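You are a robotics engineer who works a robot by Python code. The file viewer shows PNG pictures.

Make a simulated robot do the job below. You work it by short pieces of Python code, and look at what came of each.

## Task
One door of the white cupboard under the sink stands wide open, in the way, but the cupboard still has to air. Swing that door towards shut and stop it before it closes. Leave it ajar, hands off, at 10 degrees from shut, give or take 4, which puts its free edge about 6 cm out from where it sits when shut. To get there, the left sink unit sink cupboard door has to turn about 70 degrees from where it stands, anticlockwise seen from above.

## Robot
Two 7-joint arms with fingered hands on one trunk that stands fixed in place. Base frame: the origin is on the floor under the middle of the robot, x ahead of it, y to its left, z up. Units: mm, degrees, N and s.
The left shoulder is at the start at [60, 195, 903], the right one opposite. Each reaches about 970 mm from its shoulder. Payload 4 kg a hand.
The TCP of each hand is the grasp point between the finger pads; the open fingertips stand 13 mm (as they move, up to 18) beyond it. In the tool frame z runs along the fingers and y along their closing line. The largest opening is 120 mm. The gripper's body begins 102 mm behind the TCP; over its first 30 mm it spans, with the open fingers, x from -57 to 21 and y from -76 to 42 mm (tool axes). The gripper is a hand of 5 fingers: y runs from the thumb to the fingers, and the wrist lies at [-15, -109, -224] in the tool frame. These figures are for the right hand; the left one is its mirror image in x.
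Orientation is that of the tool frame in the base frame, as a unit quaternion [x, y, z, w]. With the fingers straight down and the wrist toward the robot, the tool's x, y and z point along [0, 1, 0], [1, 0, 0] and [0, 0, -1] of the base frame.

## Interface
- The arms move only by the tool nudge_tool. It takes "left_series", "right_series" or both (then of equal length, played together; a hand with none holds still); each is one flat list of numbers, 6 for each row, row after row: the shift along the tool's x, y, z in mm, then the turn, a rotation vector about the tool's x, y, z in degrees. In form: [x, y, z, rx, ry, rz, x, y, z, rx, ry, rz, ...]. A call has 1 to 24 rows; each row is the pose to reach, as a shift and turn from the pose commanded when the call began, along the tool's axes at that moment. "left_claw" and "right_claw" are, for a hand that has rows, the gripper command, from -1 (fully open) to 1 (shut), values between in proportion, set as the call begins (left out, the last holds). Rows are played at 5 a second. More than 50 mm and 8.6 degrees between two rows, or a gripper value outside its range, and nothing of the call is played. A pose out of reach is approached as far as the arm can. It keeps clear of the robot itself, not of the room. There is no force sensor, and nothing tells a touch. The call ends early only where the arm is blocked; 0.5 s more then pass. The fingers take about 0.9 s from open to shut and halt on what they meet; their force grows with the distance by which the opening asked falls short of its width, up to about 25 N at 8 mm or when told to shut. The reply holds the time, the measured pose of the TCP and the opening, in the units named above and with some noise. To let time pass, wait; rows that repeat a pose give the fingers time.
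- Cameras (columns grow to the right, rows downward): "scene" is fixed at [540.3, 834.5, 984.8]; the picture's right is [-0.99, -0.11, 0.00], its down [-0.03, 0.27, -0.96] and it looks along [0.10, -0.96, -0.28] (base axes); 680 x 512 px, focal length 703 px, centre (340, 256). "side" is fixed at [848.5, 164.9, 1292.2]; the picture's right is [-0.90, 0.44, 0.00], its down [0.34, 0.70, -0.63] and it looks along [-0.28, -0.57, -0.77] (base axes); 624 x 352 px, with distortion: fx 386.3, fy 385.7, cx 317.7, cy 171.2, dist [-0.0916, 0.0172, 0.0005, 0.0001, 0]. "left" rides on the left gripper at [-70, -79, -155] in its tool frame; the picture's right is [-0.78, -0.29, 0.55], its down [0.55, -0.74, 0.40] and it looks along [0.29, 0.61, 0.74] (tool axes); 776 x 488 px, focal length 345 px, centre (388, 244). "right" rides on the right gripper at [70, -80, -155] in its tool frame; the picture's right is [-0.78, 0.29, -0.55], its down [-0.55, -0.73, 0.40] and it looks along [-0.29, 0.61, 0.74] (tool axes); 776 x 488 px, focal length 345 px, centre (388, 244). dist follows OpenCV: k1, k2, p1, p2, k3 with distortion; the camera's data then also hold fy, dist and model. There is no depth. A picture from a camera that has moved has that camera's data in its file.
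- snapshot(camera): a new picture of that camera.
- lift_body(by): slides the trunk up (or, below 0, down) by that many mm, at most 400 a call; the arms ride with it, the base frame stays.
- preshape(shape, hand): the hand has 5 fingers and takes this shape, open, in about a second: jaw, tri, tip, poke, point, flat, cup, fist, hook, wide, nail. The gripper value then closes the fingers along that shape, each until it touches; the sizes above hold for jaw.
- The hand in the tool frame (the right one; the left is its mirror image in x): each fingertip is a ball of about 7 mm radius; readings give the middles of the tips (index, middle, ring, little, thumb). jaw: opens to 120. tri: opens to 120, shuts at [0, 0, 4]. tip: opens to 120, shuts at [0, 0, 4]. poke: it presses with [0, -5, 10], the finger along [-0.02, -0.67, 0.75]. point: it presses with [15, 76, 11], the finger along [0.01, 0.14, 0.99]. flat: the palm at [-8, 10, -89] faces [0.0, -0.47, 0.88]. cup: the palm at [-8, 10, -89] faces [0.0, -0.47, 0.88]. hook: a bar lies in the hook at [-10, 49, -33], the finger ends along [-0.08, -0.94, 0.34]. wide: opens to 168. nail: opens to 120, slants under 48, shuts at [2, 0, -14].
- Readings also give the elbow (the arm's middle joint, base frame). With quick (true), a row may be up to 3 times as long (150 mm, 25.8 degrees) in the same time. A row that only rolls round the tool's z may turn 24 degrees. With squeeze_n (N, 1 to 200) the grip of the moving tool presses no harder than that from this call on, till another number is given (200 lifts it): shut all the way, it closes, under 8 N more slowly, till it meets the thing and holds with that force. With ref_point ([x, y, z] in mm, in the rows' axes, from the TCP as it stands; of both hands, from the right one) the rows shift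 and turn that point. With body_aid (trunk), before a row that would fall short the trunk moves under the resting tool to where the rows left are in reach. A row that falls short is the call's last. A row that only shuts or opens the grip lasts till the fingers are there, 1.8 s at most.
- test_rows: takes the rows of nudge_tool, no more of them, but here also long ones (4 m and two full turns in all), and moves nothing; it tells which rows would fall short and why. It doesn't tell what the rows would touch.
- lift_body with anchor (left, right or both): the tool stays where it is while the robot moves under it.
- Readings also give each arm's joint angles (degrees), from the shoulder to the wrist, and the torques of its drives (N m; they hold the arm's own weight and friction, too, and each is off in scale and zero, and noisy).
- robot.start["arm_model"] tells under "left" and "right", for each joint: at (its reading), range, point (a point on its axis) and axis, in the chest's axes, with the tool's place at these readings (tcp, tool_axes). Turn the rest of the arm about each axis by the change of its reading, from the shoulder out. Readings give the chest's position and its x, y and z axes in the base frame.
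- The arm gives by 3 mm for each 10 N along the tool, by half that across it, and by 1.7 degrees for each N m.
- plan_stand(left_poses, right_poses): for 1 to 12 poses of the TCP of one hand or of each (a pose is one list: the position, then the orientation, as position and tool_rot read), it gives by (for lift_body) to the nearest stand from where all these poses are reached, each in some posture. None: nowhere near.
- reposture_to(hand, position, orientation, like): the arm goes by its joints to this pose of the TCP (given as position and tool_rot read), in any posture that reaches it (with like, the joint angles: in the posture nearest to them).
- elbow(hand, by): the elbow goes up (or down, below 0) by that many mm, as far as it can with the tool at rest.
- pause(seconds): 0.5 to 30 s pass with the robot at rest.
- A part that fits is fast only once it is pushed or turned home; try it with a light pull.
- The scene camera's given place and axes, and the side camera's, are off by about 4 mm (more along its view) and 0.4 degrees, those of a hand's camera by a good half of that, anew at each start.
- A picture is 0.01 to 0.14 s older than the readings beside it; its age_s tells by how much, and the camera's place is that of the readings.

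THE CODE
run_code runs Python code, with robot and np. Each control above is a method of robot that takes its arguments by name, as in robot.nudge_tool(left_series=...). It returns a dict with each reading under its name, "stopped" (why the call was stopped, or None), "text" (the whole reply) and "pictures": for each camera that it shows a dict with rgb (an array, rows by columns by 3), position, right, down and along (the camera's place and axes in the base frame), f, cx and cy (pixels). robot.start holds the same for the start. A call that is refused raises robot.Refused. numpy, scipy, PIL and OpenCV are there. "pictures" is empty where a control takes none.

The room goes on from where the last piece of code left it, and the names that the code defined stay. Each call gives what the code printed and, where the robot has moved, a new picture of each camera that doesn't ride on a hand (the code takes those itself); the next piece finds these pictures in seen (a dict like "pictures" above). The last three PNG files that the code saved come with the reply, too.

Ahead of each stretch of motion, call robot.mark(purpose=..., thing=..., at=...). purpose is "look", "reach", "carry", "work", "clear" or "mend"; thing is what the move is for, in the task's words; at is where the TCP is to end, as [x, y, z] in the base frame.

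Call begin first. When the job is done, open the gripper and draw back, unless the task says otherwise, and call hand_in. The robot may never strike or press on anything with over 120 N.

Request:
begin()

```text
The code runs in /workdir/runs/start0.
clock: 0.0
left_position: [589.7, 48.8, 791.5]
left_tool_rot: [0.706, 0.708, -0.001, -0.001]
left_gripper_width: 119.8
left_shape: jaw
left_fingertips: [[-5.9, 66.9, 5.0], [11.4, 67.0, 4.9], [28.0, 67.6, 0.0], [42.6, 68.7, -17.9], [0.2, -66.3, 2.1]]
left_joint angles: [-5.6, 27.2, 14.8, 102.9, 113.2, -35.8, -118.1]
left_joint torques: [-7.84, -15.85, 7.11, -5.28, 0.37, 0.31, -0.34]
left_elbow: [251.8, 269.3, 1190.7]
right_position: [409.9, -445.2, 812.3]
right_tool_rot: [0.707, 0.707, -0.001, 0.0]
right_gripper_width: 119.7
right_shape: jaw
right_fingertips: [[6.4, 66.7, 5.0], [-11.3, 66.8, 4.5], [-28.0, 67.7, -0.4], [-43.5, 68.7, -17.8], [-0.3, -67.4, 2.3]]
right_joint angles: [28.2, -9.2, -0.2, 126.8, 7.3, 21.2, -41.0]
right_joint torques: [-2.37, -10.05, 3.53, -8.05, -0.55, -0.76, -0.04]
right_elbow: [45.9, -309.6, 1238.2]
trunk travel left (down, up): [-325.0, 265.0]
chest position: [2.1, -0.3, 902.9]
chest axes: [[1.0, 0.0004, -0.0014], [-0.0004, 1.0, 0.0007], [0.0014, -0.0007, 1.0]]
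at 0 s; pictures: scene, side
```

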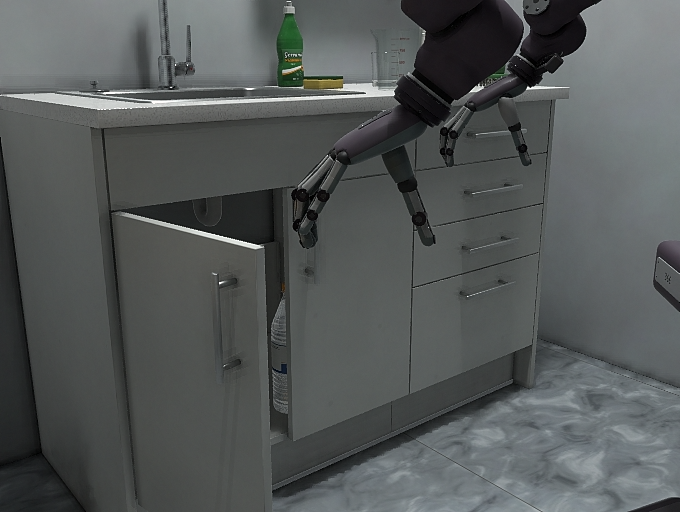

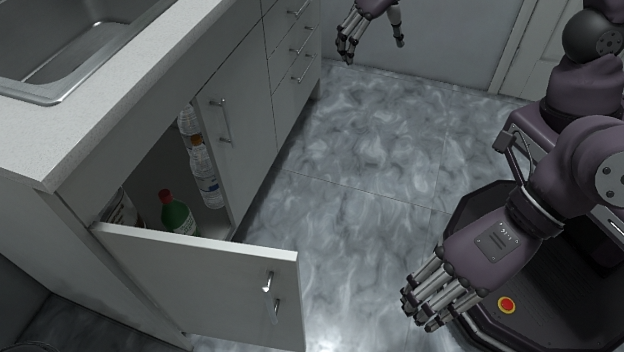

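```python
from PIL import Image
import cv2, os
print(robot.start.keys())
P={}
for c in ['scene','side','left','right']:
    r=robot.snapshot(camera=c)
    p=r['pictures'][c]; P[c]=p
    print(c,{k:v for k,v in p.items() if k!='rgb'})
    Image.fromarray(p['rgb']).save(f'{c}0.png')
Image.fromarray(P['scene']['rgb']).resize((1360,1024),Image.LANCZOS).save('a.png')
Image.fromarray(P['side']['rgb']).resize((1872,1056),Image.LANCZOS).save('b.png')
Image.fromarray(P['left']['rgb']).resize((1552,976),Image.LANCZOS).save('c.png')
print(robot.start['arm_model'])
print(os.getcwd())
```

```text
dict_keys(['stopped', 'text', 'clock', 'left_position', 'left_tool_rot', 'left_gripper_width', 'left_shape', 'left_fingertips', 'left_joint angles', 'left_joint torques', 'left_elbow', 'right_position', 'right_tool_rot', 'right_gripper_width', 'right_shape', 'right_fingertips', 'right_joint angles', 'right_joint torques', 'right_elbow', 'trunk travel left (down, up)', 'chest position', 'chest axes', 'pictures', 'arm_model'])
scene {'position': array([540.3, 834.5, 984.8]), 'right': array([-0.9945, -0.1051,  0.    ]), 'down': array([-0.029 ,  0.2741, -0.9613]), 'along': array([ 0.1011, -0.9559, -0.2757]), 'f': 703.4, 'cx': 340.0, 'cy': 256.0, 'age_s': 0.081}
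side {'position': array([ 848.5,  164.9, 1292.2]), 'right': array([-0.8986,  0.4388,  0.    ]), 'down': array([ 0.3394,  0.6951, -0.6338]), 'along': array([-0.2781, -0.5695, -0.7735]), 'f': 386.3, 'cx': 317.7, 'cy': 171.2, 'fy': 385.7, 'dist': array([-0.0916,  0.0172,  0.0005,  0.0001,  0.    ]), 'model': 'radial', 'age_s': 0.099}
left {'position': array([511.3, -23.6, 945.6]), 'right': array([-0.2891, -0.7857, -0.5468]), 'down': array([-0.7372,  0.5472, -0.3965]), 'along': array([ 0.6108,  0.2884, -0.7374]), 'f': 345.1, 'cx': 388.0, 'cy': 244.0, 'age_s': 0.111}
right {'position': array([ 329.8, -375.9,  966.8]), 'right': array([ 0.2907, -0.7854,  0.5465]), 'down': array([-0.7343, -0.5493, -0.3989]), 'along': array([ 0.6135, -0.2853, -0.7364]), 'f': 345.1, 'cx': 388.0, 'cy': 244.0, 'age_s': 0.087}
{'left': {'at': [-5.57, 27.16, 14.75, 102.89, 113.21, -35.76, -118.15], 'range': [[-129.0, 129.0], [-84.0, 118.0], [-147.0, 147.0], [2.0, 147.0], [-164.0, 164.0], [-115.0, 115.0], [-172.0, 172.0]], 'point': [[59.0, 138.2, -155.8], [58.7, 195.2, 0.2], [106.6, 223.2, 90.2], [249.7, 270.6, 289.0], [353.7, 218.1, 263.4], [478.9, 63.5, 113.4], [521.1, 63.5, 57.6]], 'axis': [[-0.0013, 0.3435, 0.9392], [0.0975, 0.9347, -0.3418], [-0.4532, -0.2641, -0.8514], [0.3199, 0.8433, -0.4318], [-0.71, 0.5152, 0.4802], [-0.7027, -0.4729, -0.5316], [-0.6034, 0.0003, 0.7975]], 'slides': [False, False, False, False, False, False, False], 'tcp': [588.0, 48.4, -110.0], 'tool_axes': [[-0.0009, 1.0, -0.001], [1.0, 0.0009, 0.002], [0.002, -0.001, -1.0]]}, 'right': {'at': [28.24, -9.2, -0.2, 126.78, 7.26, 21.25, -41.03], 'range': [[-129.0, 129.0], [-84.0, 118.0], [-147.0, 147.0], [2.0, 147.0], [-164.0, 164.0], [-115.0, 115.0], [-172.0, 172.0]], 'point': [[59.0, -137.1, -155.7], [58.7, -194.0, 0.5], [43.7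, -222.2, 101.2], [41.3, -306.7, 336.0], [145.0, -352.9, 299.1], [298.7, -459.1, 134.3], [340.9, -459.1, 78.5]], 'axis': [[0.0013, 0.3423, -0.9396], [0.4727, 0.8278, 0.3022], [-0.1422, -0.2668, 0.9532], [0.4758, 0.8261, 0.3022], [0.7804, -0.2379, -0.5783], [0.5232, 0.7549, 0.3955], [0.6033, -0.0003, -0.7976]], 'slides': [False, False, False, False, False, False, False], 'tcp': [407.7, -444.2, -89.2], 'tool_axes': [[-0.0005, 1.0, -0.0007], [1.0, 0.0005, 0.0018], [0.0018, -0.0007, -1.0]]}}
/workdir/runs/start0
at 0 s; pictures: a.png, b.png, c.png
```

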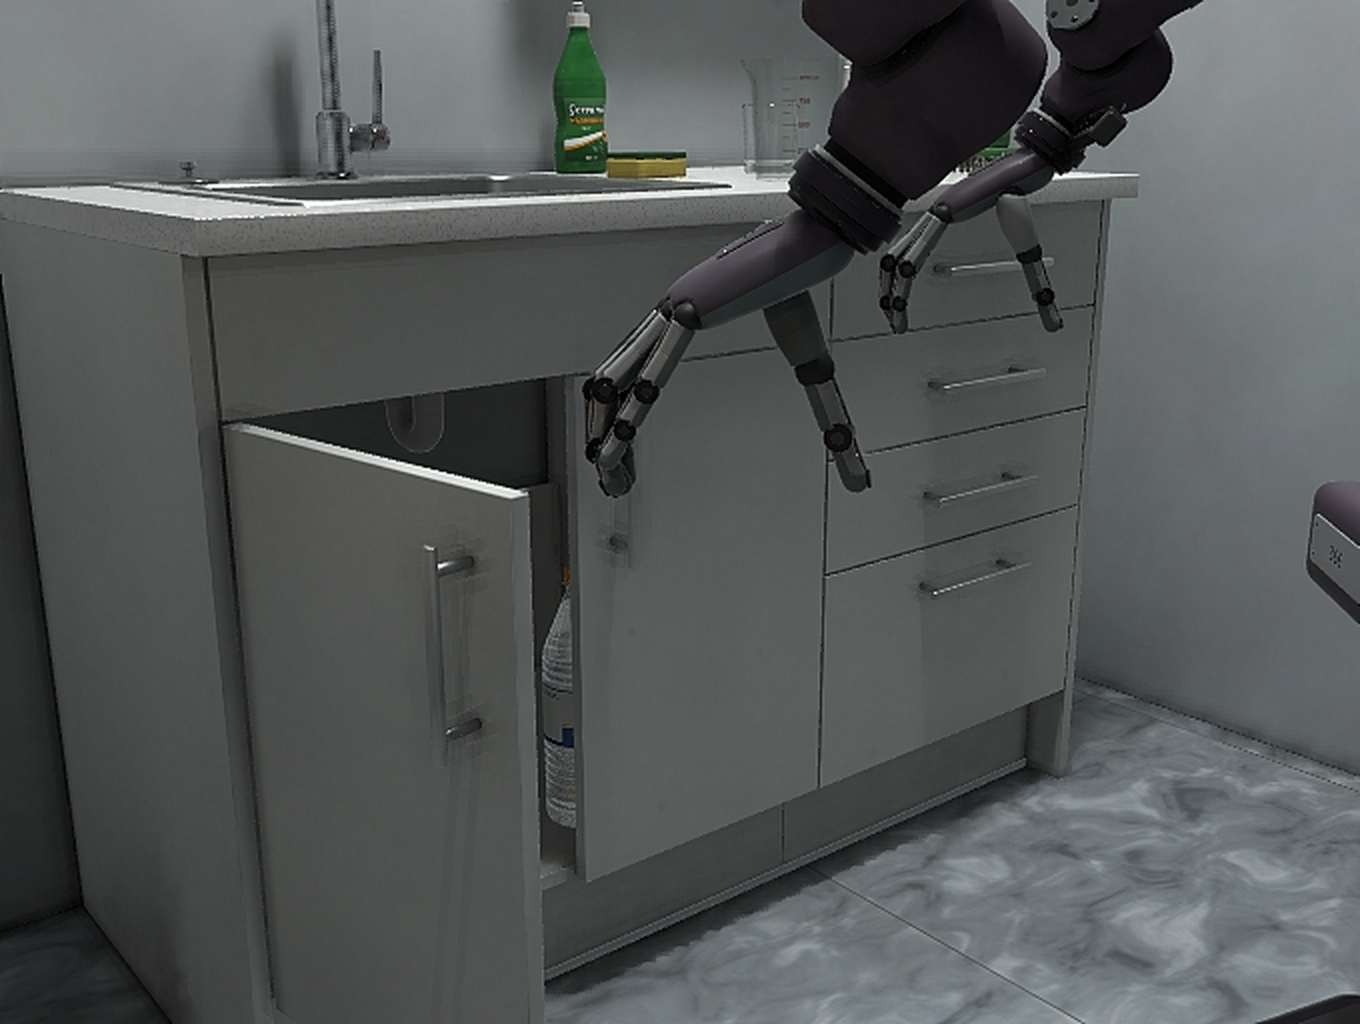

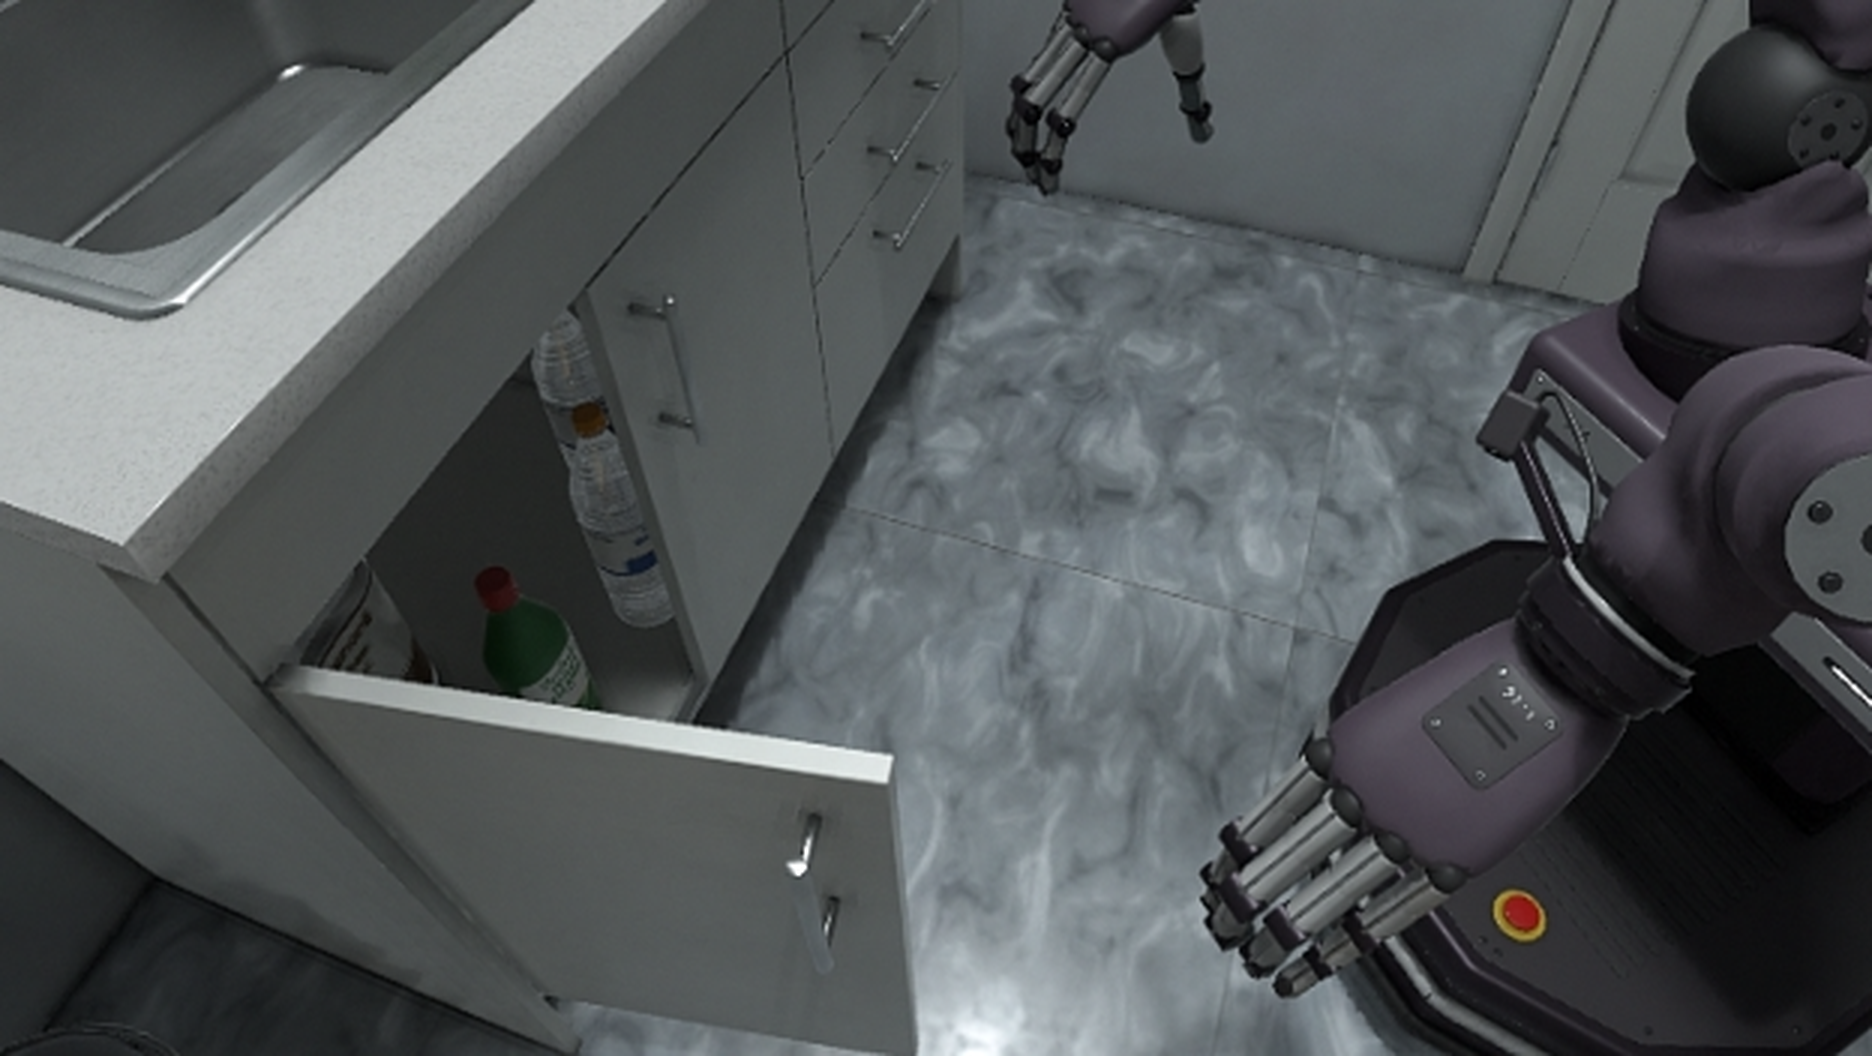

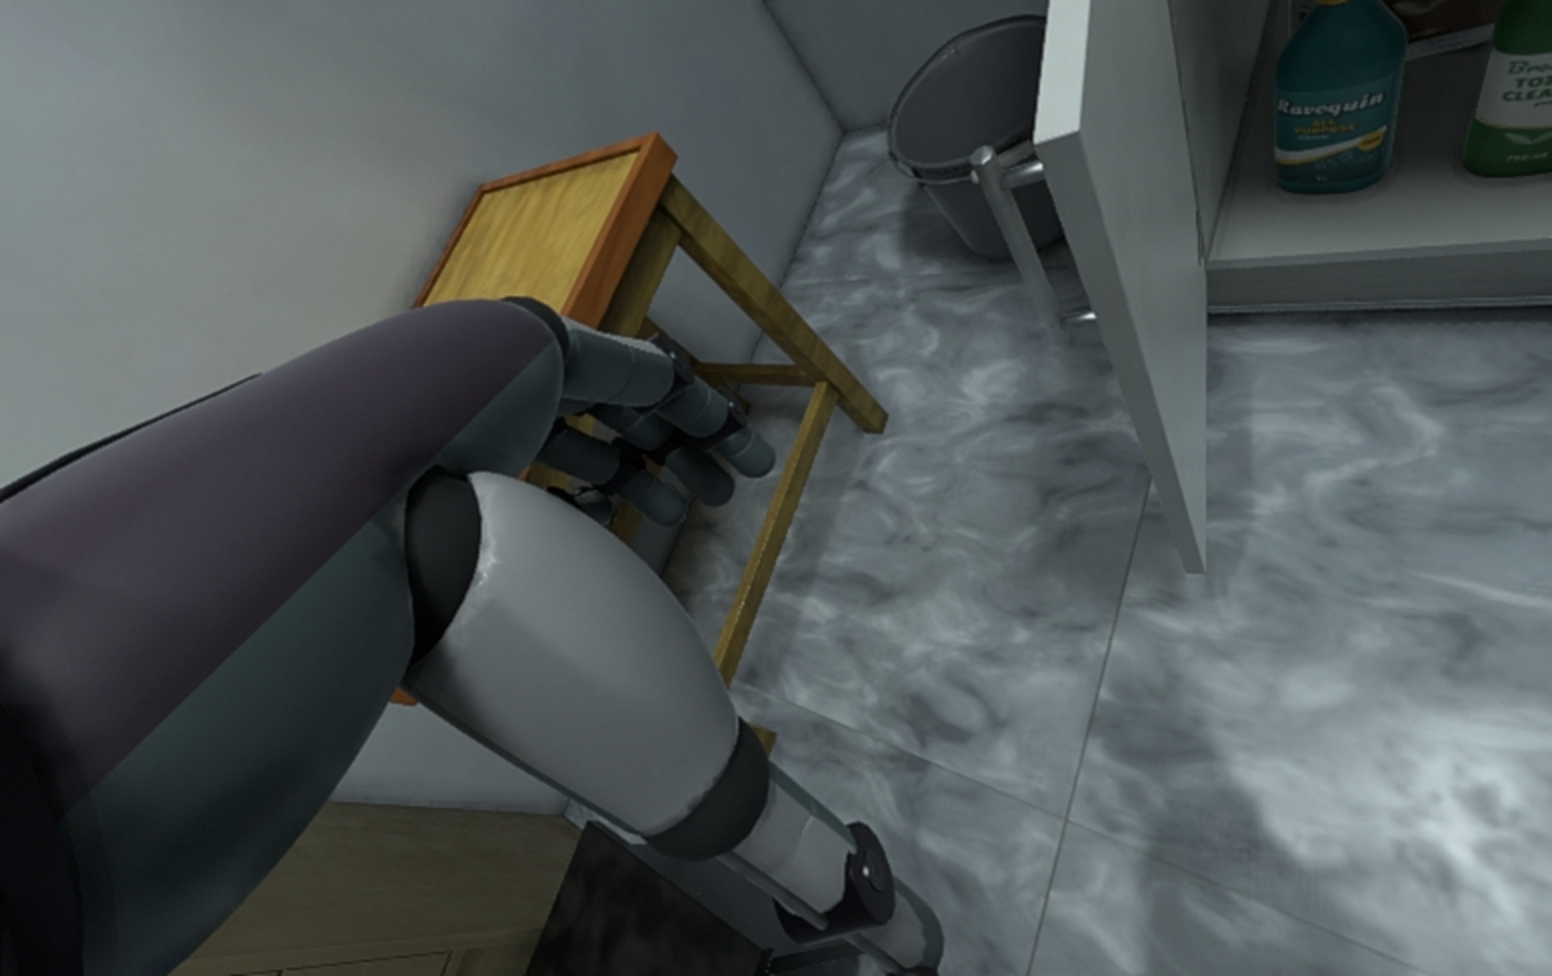

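```python
def crop(img,x0,y0,x1,y1,s,name=None,gain=1.0):
    im=Image.fromarray(np.clip(img[y0:y1,x0:x1].astype(float)*gain,0,255).astype(np.uint8)).resize(((x1-x0)*s,(y1-y0)*s),Image.BICUBIC)
    a=np.array(im)
    st=10 if (x1-x0)<200 else 20
    for x in range((x0//st+1)*st,x1,st):
        X=int((x-x0+.5)*s); cv2.line(a,(X,0),(X,8),(255,255,0),1); cv2.putText(a,str(x),(X-12,20),0,.4,(255,255,0),1)
    for y in range((y0//st+1)*st,y1,st):
        Y=int((y-y0+.5)*s); cv2.line(a,(0,Y),(8,Y),(255,255,0),1); cv2.putText(a,str(y),(10,Y+4),0,.4,(255,255,0),1)
    if name: Image.fromarray(a).save(name)
    return a
crop(P['scene']['rgb'],100,170,300,290,8,'a.png',1.4)
crop(P['side']['rgb'],80,200,320,352,6,'b.png',1.2)
Image.fromarray(P['right']['rgb']).resize((1552,976),Image.LANCZOS).save('c.png')
```

```text
at 0 s; pictures: a.png, b.png, c.png
```

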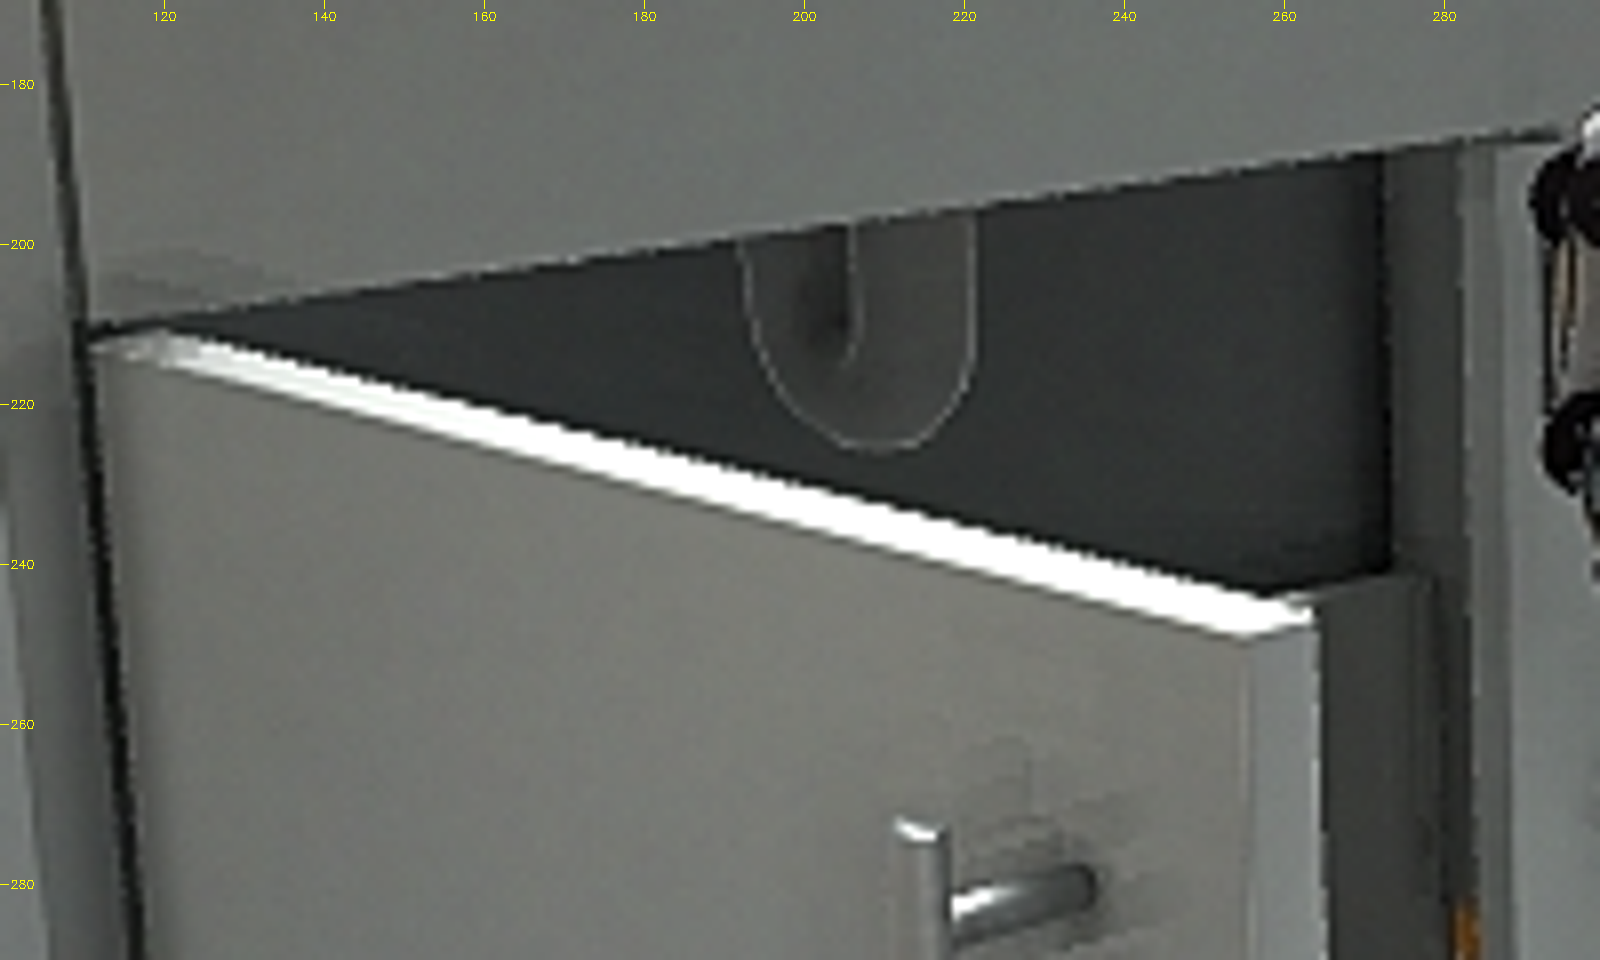

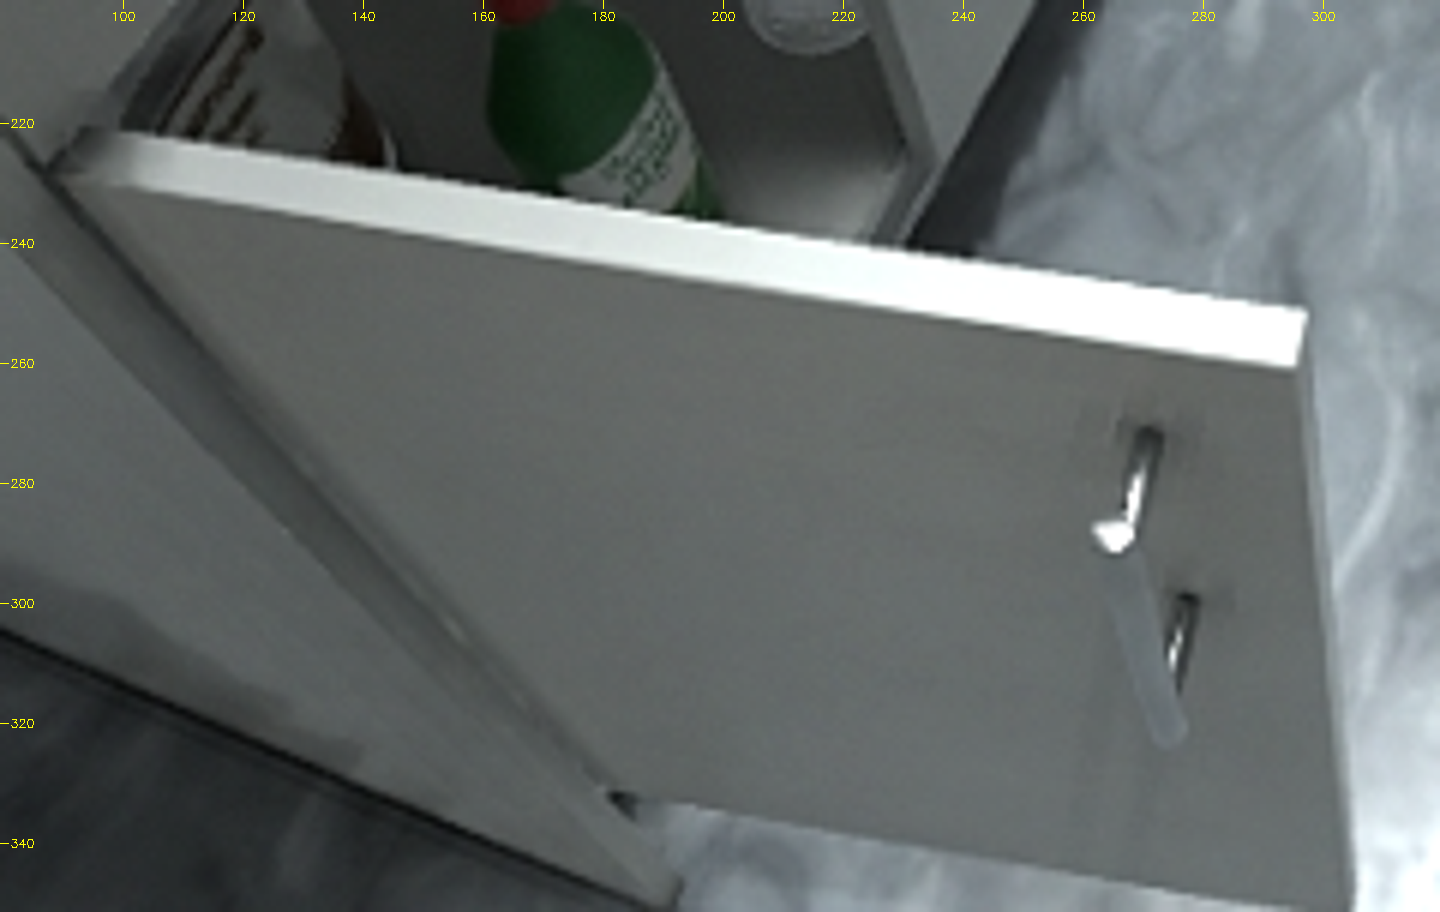

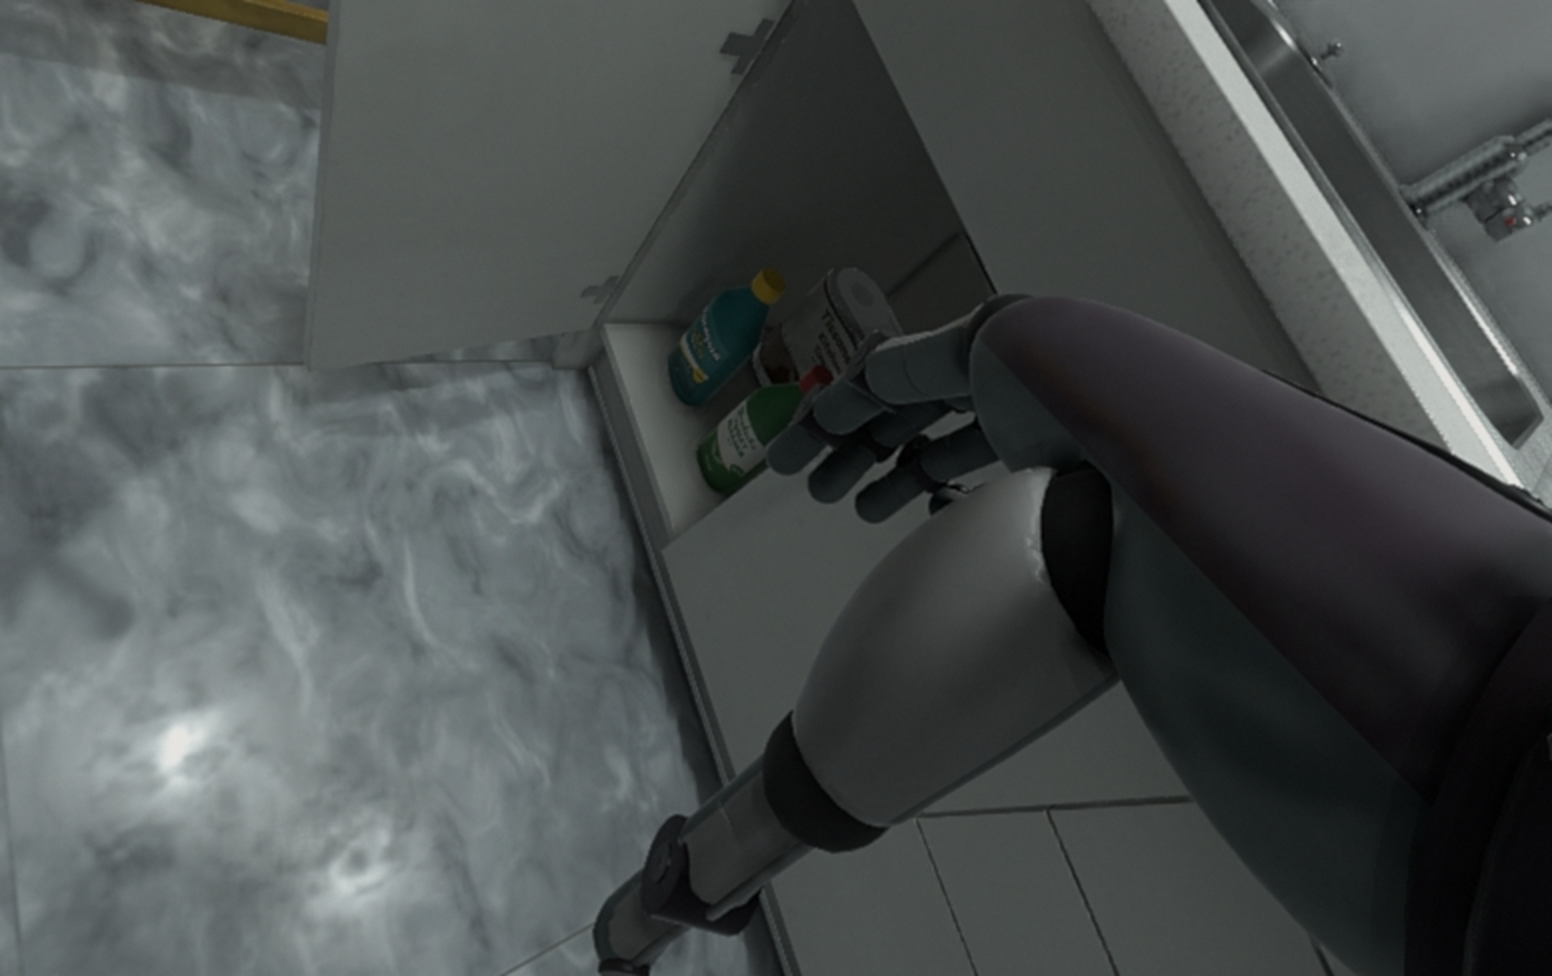

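```python
def ray(p,uv):
    u,v=uv
    if 'dist' in p:
        K=np.array([[p['f'],0,p['cx']],[0,p['fy'],p['cy']],[0,0,1]])
        x,y=cv2.undistortPoints(np.array([[[u,v]]],float),K,np.array(p['dist']))[0,0]
    else:
        x,y=(u-p['cx'])/p['f'],(v-p['cy'])/p['f']
    d=x*np.array(p['right'])+y*np.array(p['down'])+np.array(p['along'])
    return np.array(p['position']),d/np.linalg.norm(d)
def proj(p,X):
    X=np.array(X,float)-p['position']
    x,y,z=X@p['right'],X@p['down'],X@p['along']
    x/=z;y/=z
    if 'dist' in p:
        k1,k2,p1,p2,k3=p['dist'];r2=x*x+y*y;c=1+k1*r2+k2*r2**2+k3*r2**3
        x,y=x*c+2*p1*x*y+p2*(r2+2*x*x),y*c+p1*(r2+2*y*y)+2*p2*x*y
        return np.array([p['f']*x+p['cx'],p['fy']*y+p['cy']])
    return np.array([p['f']*x+p['cx'],p['f']*y+p['cy']])
def tri(obs,PP=None):
    PP=PP or P
    A=np.zeros((3,3));b=np.zeros(3);R=[]
    for c,uv in obs.items():
        o,d=ray(PP[c],uv);M=np.eye(3)-np.outer(d,d);A+=M;b+=M@o;R.append((o,M))
    X=np.linalg.solve(A,b)
    return X.round(1),[round(float(np.linalg.norm(M@(X-o))),1) for o,M in R]
def onz(p,uv,z):
    o,d=ray(p,uv);return o+d*(z-o[2])/d[2]
pts={
'free top outer':{'scene':(255.7,249.2),'side':(295.5,260.7),'left':(516.7,70.7)},
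'free top inner':{'scene':(264,246),'side':(297.3,251),'left':(540,65.5)},
'hinge top outer':{'scene':(110.5,212.5),'side':(88.5,229)},
'handle top':{'scene':(214.5,273),'side':(265,288.7),'left':(491.5,78)},
'handle bottom':{'scene':(219.5,383),'side':(274.5,322),'left':(526,168)},
'door2 top left':{'scene':(286.5,187.3),'side':(195.5,96)},
'door2 bottom left':{'scene':(293,440.5),'side':(235.3,226),'right':(331,276)},
'door2 top right':{'scene':(415,171.5),'side':(261.7,18)},
'door2 bottom right':{'scene':(409.5,394),'side':(277.5,153)},
'counter corner top':{'scene':(99,110),'side':(42,181)},
'free bottom inner':{'left':(602,286),'right':(155,185)},
}
for k,o in pts.items(): print(k,*tri(o))
```

```text
free top outer [ 760.1 -102.3  726.1] [5.2, 2.3, 6.5]
free top inner [ 750.3 -116.9  725.8] [3.7, 2.3, 5.0]
hinge top outer [1063.2 -315.   720. ] [0.5, 0.5]
handle top [819.1 -95.7 690. ] [4.0, 2.3, 5.7]
handle bottom [820.8 -92.5 522.5] [6.7, 3.5, 8.7]
door2 top left [ 799.5 -580.   721.6] [1.5, 1.5]
door2 bottom left [ 800.2 -576.6  142.6] [6.8, 7.9, 5.4]
door2 top right [ 536.1 -851.6  716. ] [2.2, 2.2]
door2 bottom right [ 534.8 -849.6  128. ] [0.3, 0.3]
counter corner top [1049.  -273.7  898.4] [0.5, 0.5]
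free bottom inner [ 747.6 -115.   168.4] [0.1, 0.1]
at 0 s; pictures: none, as the robot has not moved
```

```python
from scipy.spatial.transform import Rotation as Rot, Slerp
from scipy.optimize import least_squares
crop(P['left']['rgb'],470,0,630,180,6,'a.png',1.3)
crop(P['scene']['rgb'],270,90,580,450,3,'b.png',1.4)
crop(P['side']['rgb'],170,0,330,240,5,'c.png',1.4)
H=np.array([1063.,-315.]); PHI=225.5; ZT=723.
R0=np.array([[0,1,0],[1,0,0],[0,0,-1.]]).T
def ori(yaw,pitch,roll):
    # yaw about base z; pitch>0: fingers forward; roll>0: wrist to the left (index side down)
    return Rot.from_euler('z',yaw,degrees=True).as_matrix()@Rot.from_euler('x',-roll,degrees=True).as_matrix()@Rot.from_euler('y',-pitch,degrees=True).as_matrix()@R0
def dframe(th):
    a=np.radians(PHI-th);return np.array([np.cos(a),np.sin(a),0]),np.array([np.sin(a),-np.cos(a),0])
def dpt(th,r,out,z):
    u,n=dframe(th);return np.array([H[0],H[1],z])+r*u+out*n
TIP=np.array([15,75,4.])
def rows(poses,p0,Rc):
    o=[]
    for p,R in poses:
        o+=list(Rc.T@(p-p0))+list(Rot.from_matrix(Rc.T@R).as_rotvec(degrees=True))
    return [float(x) for x in o]
pc=np.array(robot.start['right_position']);Rc=Rot.from_quat(robot.start['right_tool_rot']).as_matrix()
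poses=[]
for th,out,z,o in [(80,25,760,(5,-10,5)),(80,25,703,(5,-10,5)),(80,7,703,(5,-10,5)),(62,7,703,(-5,-8,15)),(45,7,703,(-15,-5,20)),(28,7,703,(-25,2,18)),(10,7,703,(-35,10,15))]:
    R=ori(*o);t=dpt(th,340,out,z);p=t-R@TIP;poses.append((p,R))
    w=p+R@np.array([-15,-109,-224.])
    print(th,t.round(),p.round(),'wrist',w.round(),np.linalg.norm(w-[60,-195,903]).round(),'cam',(p+R@[70,-80,-155]).round())
print(robot.test_rows(right_series=rows(poses,pc,Rc))['text'])
```

```text
80 [ 797. -102.  760.] [ 725. -122.  778.] wrist [ 657. -122. 1018.] 612.0 cam [666. -42. 938.]
80 [ 797. -102.  703.] [ 725. -122.  721.] wrist [ 657. -122.  961.] 604.0 cam [666. -42. 881.]
80 [ 787. -117.  703.] [ 715. -136.  721.] wrist [ 646. -136.  961.] 592.0 cam [656. -57. 881.]
62 [ 739. -212.  703.] [ 665. -216.  721.] wrist [ 592. -163.  954.] 536.0 cam [ 617. -101.  862.]
45 [ 723. -311.  703.] [ 648. -302.  718.] wrist [ 579. -216.  942.] 521.0 cam [ 616. -168.  846.]
28 [ 737. -411.  703.] [ 663. -391.  709.] wrist [ 580. -293.  923.] 529.0 cam [ 633. -252.  832.]
10 [ 782. -507.  703.] [ 711. -478.  698.] wrist [ 613. -363.  897.] 578.0 cam [ 684. -332.  814.]
every row is in reach
right fingertips at the last pose, as now bent (base frame): [[770.0, -509.0, 704.0], [761.0, -523.0, 708.0], [752.0, -535.0, 717.0], [745.0, -542.0, 738.0], [655.0, -442.0, 686.0]]
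at 0 s; pictures: scene, side, a.png, b.png, c.png
```

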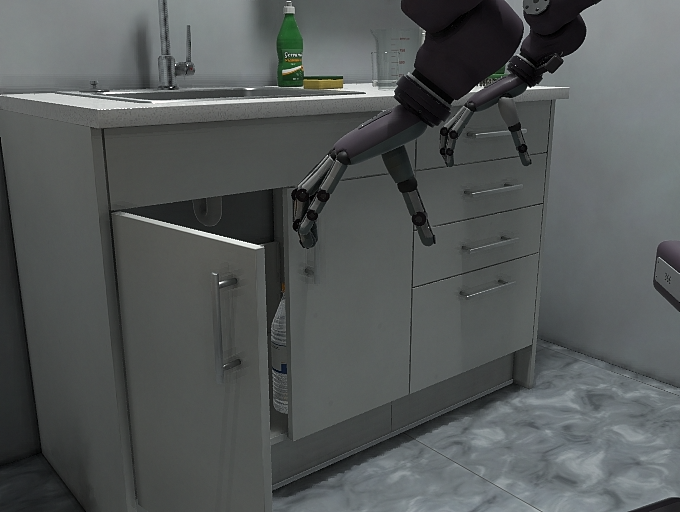

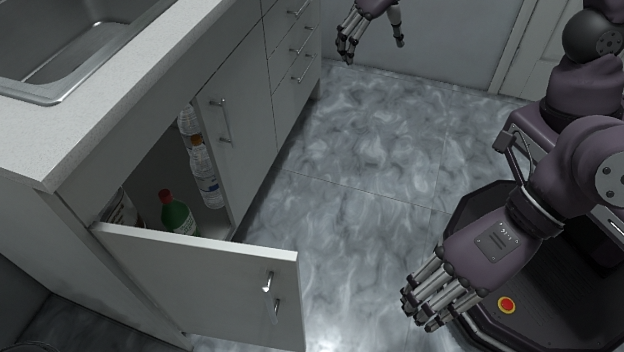

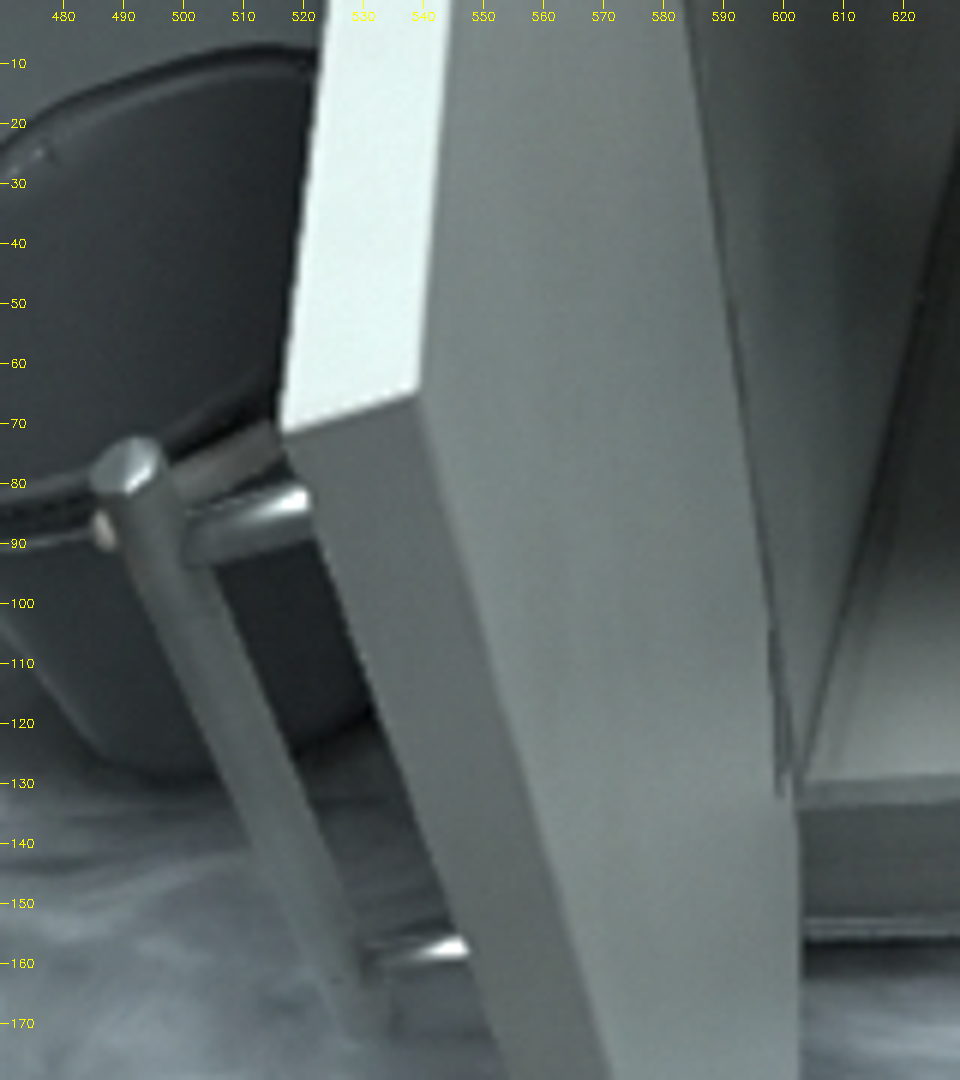

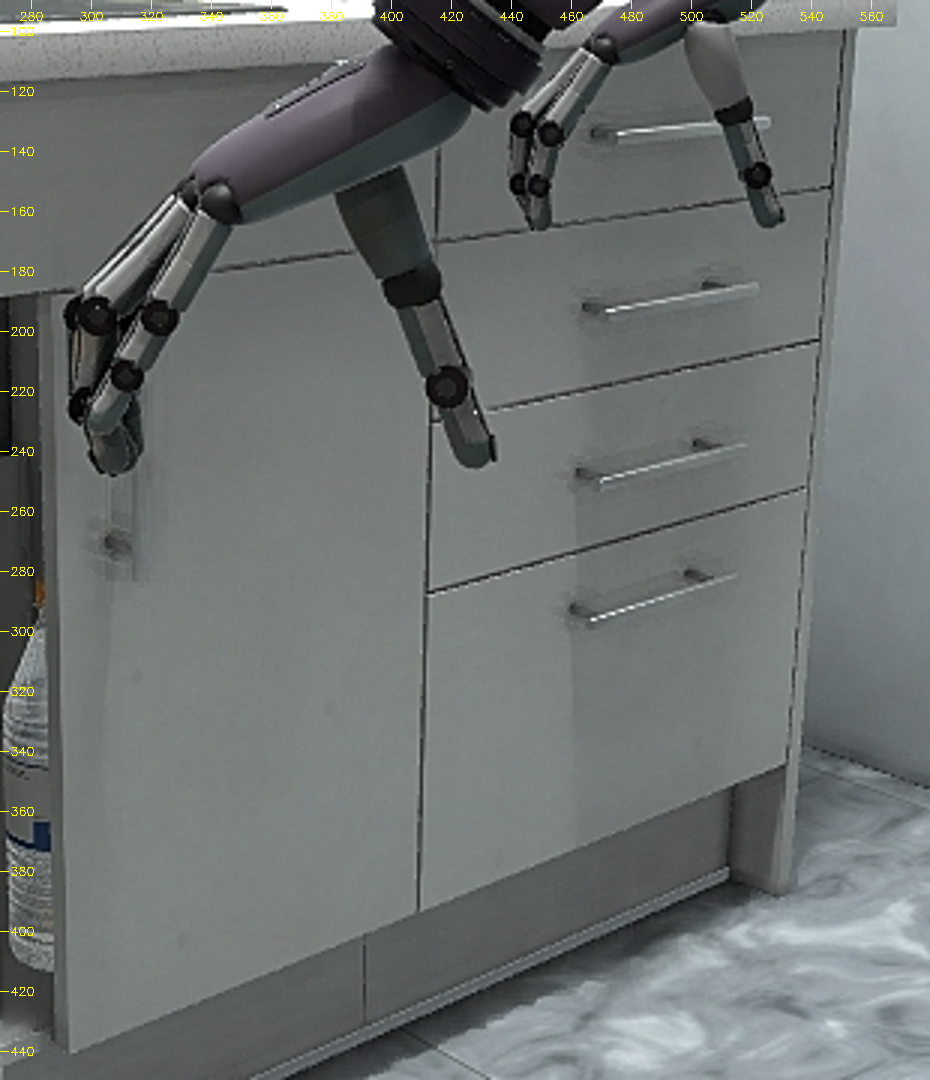

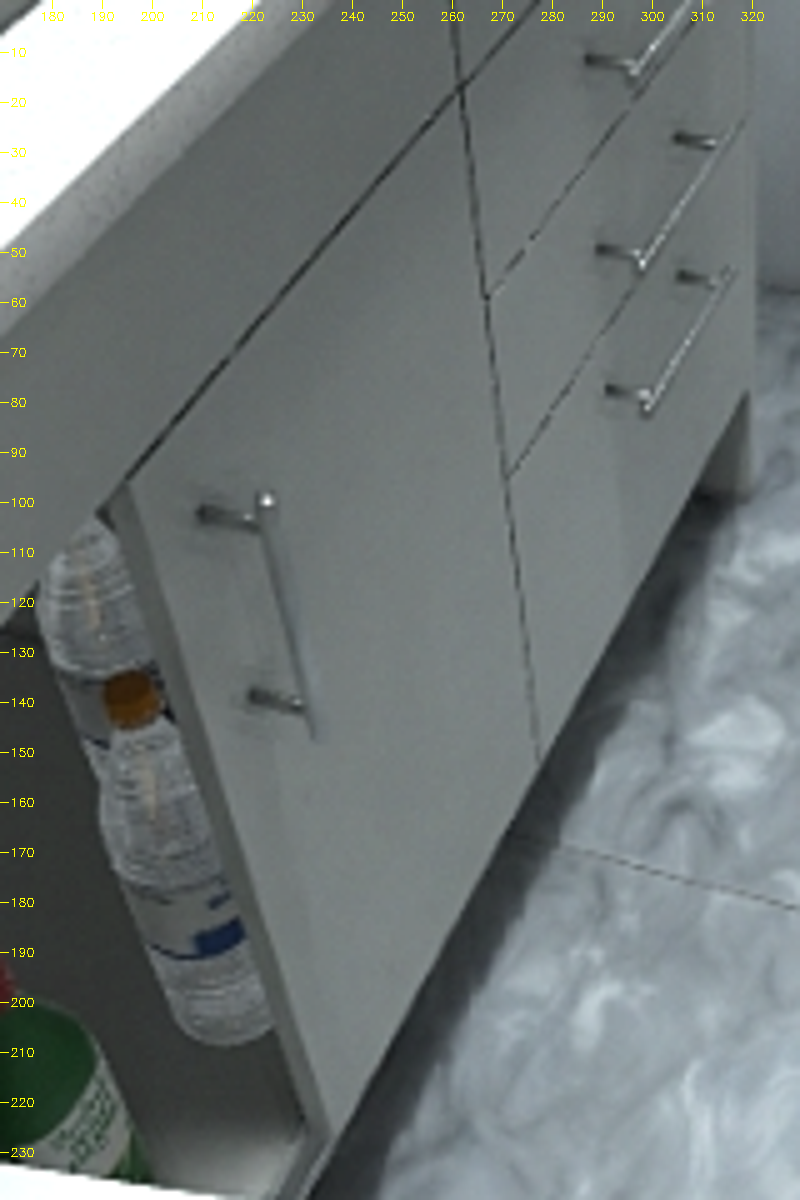

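```python
cams=['scene','side','left','right']
def adj(p,d):
    q=dict(p);R=Rot.from_rotvec(d[3:6],degrees=True).as_matrix()
    q['position']=np.array(p['position'])+d[:3]
    for k in('right','down','along'):q[k]=R@np.array(p[k])
    return q
def model(g):
    hx,hy,phi,th,zt,zb,L,T,hr,ho,hz,hl,off=g
    a=np.radians(phi);U=np.array([np.cos(a),np.sin(a),0]);N=np.array([np.sin(a),-np.cos(a),0])
    a=np.radians(phi-th);u=np.array([np.cos(a),np.sin(a),0]);n=np.array([np.sin(a),-np.cos(a),0])
    h=np.array([hx,hy,0]);Z=np.array([0,0,1.]);f=h+off*N
    return {'fto':h+L*u+zt*Z,'fti':h+L*u-T*n+zt*Z,'hto':h+zt*Z,'hbo':h+zb*Z,'fbi':h+L*u-T*n+zb*Z,'fbo':h+L*u+zb*Z,
     'ht':h+hr*u+ho*n+hz*Z,'hb':h+hr*u+ho*n+(hz-hl)*Z,
     'd2tl':f+(L+3)*U+zt*Z,'d2bl':f+(L+3)*U+zb*Z,'d2tr':f+(2*L+4.5)*U+(zt+1.5)*Z,'d2br':f+(2*L+4.5)*U+zb*Z,
     'h2t':f+(2*L+3-hr)*U+ho*N+hz*Z}
obs=[('fto','scene',(255.7,249.2)),('fto','side',(295.5,260.7)),('fto','left',(516.3,71.5)),
('fti','scene',(264,246)),('fti','side',(297.3,251)),('fti','left',(539.3,65)),
('hto','scene',(110.5,212.5)),('hto','side',(88.5,229)),('hbo','side',(180.5,331.5)),
('ht','scene',(214.5,273)),('ht','side',(265,288.7)),('ht','left',(491,77)),
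('hb','side',(274.5,321.5)),('hb','left',(531,170)),
('d2tl','scene',(286.5,187.5)),('d2tl','side',(195.5,96.5)),
('d2bl','scene',(293,440.5)),('d2bl','side',(235.3,226)),('d2bl','right',(331,276)),
('d2tr','scene',(415,170.3)),('d2tr','side',(261.7,17.5)),
('d2br','scene',(409,393.7)),('d2br','side',(277.5,152.5)),
('fbi','left',(602,286)),('fbi','right',(155,185)),('fbo','left',(592.5,286)),('h2t','side',(222.7,99.6))]
s=robot.start
def tipw(side,i,s=s): return np.array(s[side+'_position'])+Rot.from_quat(s[side+'_tool_rot']).apply(s[side+'_fingertips'][i])
known=[(tipw('left',4),'scene',(427.5,239)),(tipw('right',4),'scene',(525.5,160.5)),(tipw('right',0),'scene',(449.5,161.5)),(tipw('right',4),'side',(400,43)),(tipw('left',3),'side',(429,328)),
 (tipw('left',0),'left',(376,228)),(tipw('right',0),'right',(393,226))]
for X,c,uv in known: print(c,uv,proj(P[c],X).round(1))
g0=np.array([1063,-315,225.5,80,723,135,371,18,325,39,690,168,0.])
sg={'scene':(4,.4),'side':(4,.4),'left':(2.5,.3),'right':(2.5,.3)}
def res(x,show=False):
    M=model(x[:13]);C={c:adj(P[c],x[13+6*i:19+6*i]) for i,c in enumerate(cams)};r=[]
    for k,c,uv in obs:
        e=proj(C[c],M[k])-uv;r+=list(e/0.7)
        if show:print(k,c,e.round(1))
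    for X,c,uv in known[:5]:
        e=proj(C[c],X)-uv;r+=list(e/1.5)
        if show:print('tip',c,e.round(1))
    for i,c in enumerate(cams):
        r+=list(x[13+6*i:16+6*i]/sg[c][0])+list(x[16+6*i:19+6*i]/sg[c][1])
    return np.array(r)
sol=least_squares(res,np.r_[g0,np.zeros(24)],loss='soft_l1');res(sol.x,True)
G=sol.x[:13];print(dict(zip('hx,hy,phi,th,zt,zb,L,T,hr,ho,hz,hl,off'.split(','),G.round(1))))
print(np.sqrt(np.diag(np.linalg.inv(sol.jac.T@sol.jac)))[:13].round(1))
D={c:sol.x[13+6*i:19+6*i] for i,c in enumerate(cams)};print({c:d.round(2) for c,d in D.items()})
```

```text
scene (427.5, 239) [427.  232.2]
scene (525.5, 160.5) [526.1 156.4]
scene (449.5, 161.5) [450.1 157.5]
side (400, 43) [400.3  43. ]
side (429, 328) [429.7 324.9]
left (376, 228) [376.8 232.6]
right (393, 226) [395.4 229.4]
fto scene [-0.3 -0.7]
fto side [0.  0.2]
fto left [0.4 0.2]
fti scene [0.4 0.1]
fti side [0.2 0.4]
fti left [-0.3 -0.2]
hto scene [0.1 0.3]
hto side [-0.3 -0.2]
hbo side [ 0.2 -0.4]
ht scene [-0.1 -0. ]
ht side [-0.1 -0.5]
ht left [-0.1  0.3]
hb side [-0.2  0.1]
hb left [ 0. -0.]
d2tl scene [0.3 0.9]
d2tl side [-0.1 -0.2]
d2bl scene [-0.4 -0.1]
d2bl side [0.9 2.1]
d2bl right [ 0.  -0.6]
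d2tr scene [ 0.  -0.3]
d2tr side [ 0.3 -0.1]
d2br scene [ 0.1 -0.4]
d2br side [-0.1  0. ]
fbi left [0.2 0.1]
fbi right [-0.1  0.7]
fbo left [-0.1 -0.3]
h2t side [-0.3 -0. ]
tip scene [-0.3 -0.7]
tip scene [0.3 0.7]
tip scene [0.1 1. ]
tip side [-0.6  1.3]
tip side [ 0.4 -1.2]
{'hx': np.float64(1057.8), 'hy': np.float64(-310.3), 'phi': np.float64(225.0), 'th': np.float64(79.9), 'zt': np.float64(731.4), 'zb': np.float64(154.4), 'L': np.float64(366.2), 'T': np.float64(17.2), 'hr': np.float64(321.5), 'ho': np.float64(38.5), 'hz': np.float64(695.9), 'hl': np.float64(168.8), 'off': np.float64(-0.2)}
[3.1 3.  0.3 0.4 1.9 4.9 2.3 0.7 2.2 0.7 2.  2.1 2.8]
{'scene': array([ 1.18, -4.46,  1.71, -0.3 , -0.17, -0.11]), 'side': array([-0.05, -2.41,  2.65,  0.06,  0.05, -0.17]), 'left': array([-0.69,  1.22, -2.47, -0.02,  0.16,  0.12]), 'right': array([-0.38, -0.34, -0.79, -0.28,  0.17,  0.27])}
at 0 s; pictures: none, as the robot has not moved
```

```python
H=G[:2].copy();PHI=G[2];ZT=G[4]
Rs=ori(5,-18,5);ps=dpt(80,340,20,710)-Rs@TIP
robot.mark(purpose='reach',thing='left sink cupboard door',at=[float(v) for v in ps])
r=robot.preshape(shape='point',hand='right');print(r['text'])
Q={c:robot.snapshot(camera=c)['pictures'][c] for c in ['scene','side','right']}
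crop(Q['scene']['rgb'],420,40,580,180,7,'a.png',1.6)
crop(Q['side']['rgb'],320,0,430,80,10,'b.png',1.6)
Image.fromarray(Q['right']['rgb']).resize((1552,976),Image.LANCZOS).save('c.png')
```

```text
clock: 1.6
left_position: [589.4, 49.0, 791.7]
left_tool_rot: [0.706, 0.708, -0.001, -0.002]
left_gripper_width: 119.8
left_shape: jaw
left_fingertips: [[-5.9, 66.9, 5.0], [11.4, 67.0, 4.9], [28.0, 67.6, 0.0], [42.6, 68.7, -17.9], [0.2, -66.3, 2.1]]
left_joint angles: [-5.5, 27.1, 14.8, 102.9, 113.3, -35.8, -118.3]
left_joint torques: [-7.71, -15.38, 7.35, -5.43, 0.38, 0.37, -0.37]
left_elbow: [251.8, 269.3, 1190.7]
right_position: [409.5, -445.1, 811.8]
right_tool_rot: [0.707, 0.707, -0.001, -0.001]
right_gripper_width: 0.0
right_shape: point
right_fingertips: [[14.4, 79.2, 2.5], [-9.3, -12.4, -66.0], [-25.1, -14.1, -70.2], [-36.9, -14.1, -73.9], [20.6, 48.1, -31.6]]
right_joint angles: [28.3, -9.3, -0.1, 126.8, 7.1, 21.3, -40.8]
right_joint torques: [-2.91, -10.01, 3.52, -7.93, -0.51, -0.8, -0.02]
right_elbow: [44.5, -305.2, 1239.5]
trunk travel left (down, up): [-325.0, 265.0]
chest position: [2.0, -0.3, 902.9]
chest axes: [[1.0, 0.0, -0.0014], [0.0, 1.0, 0.0007], [0.0014, -0.0007, 1.0]]
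at 2 s; pictures: scene, side, a.png, b.png, c.png
```

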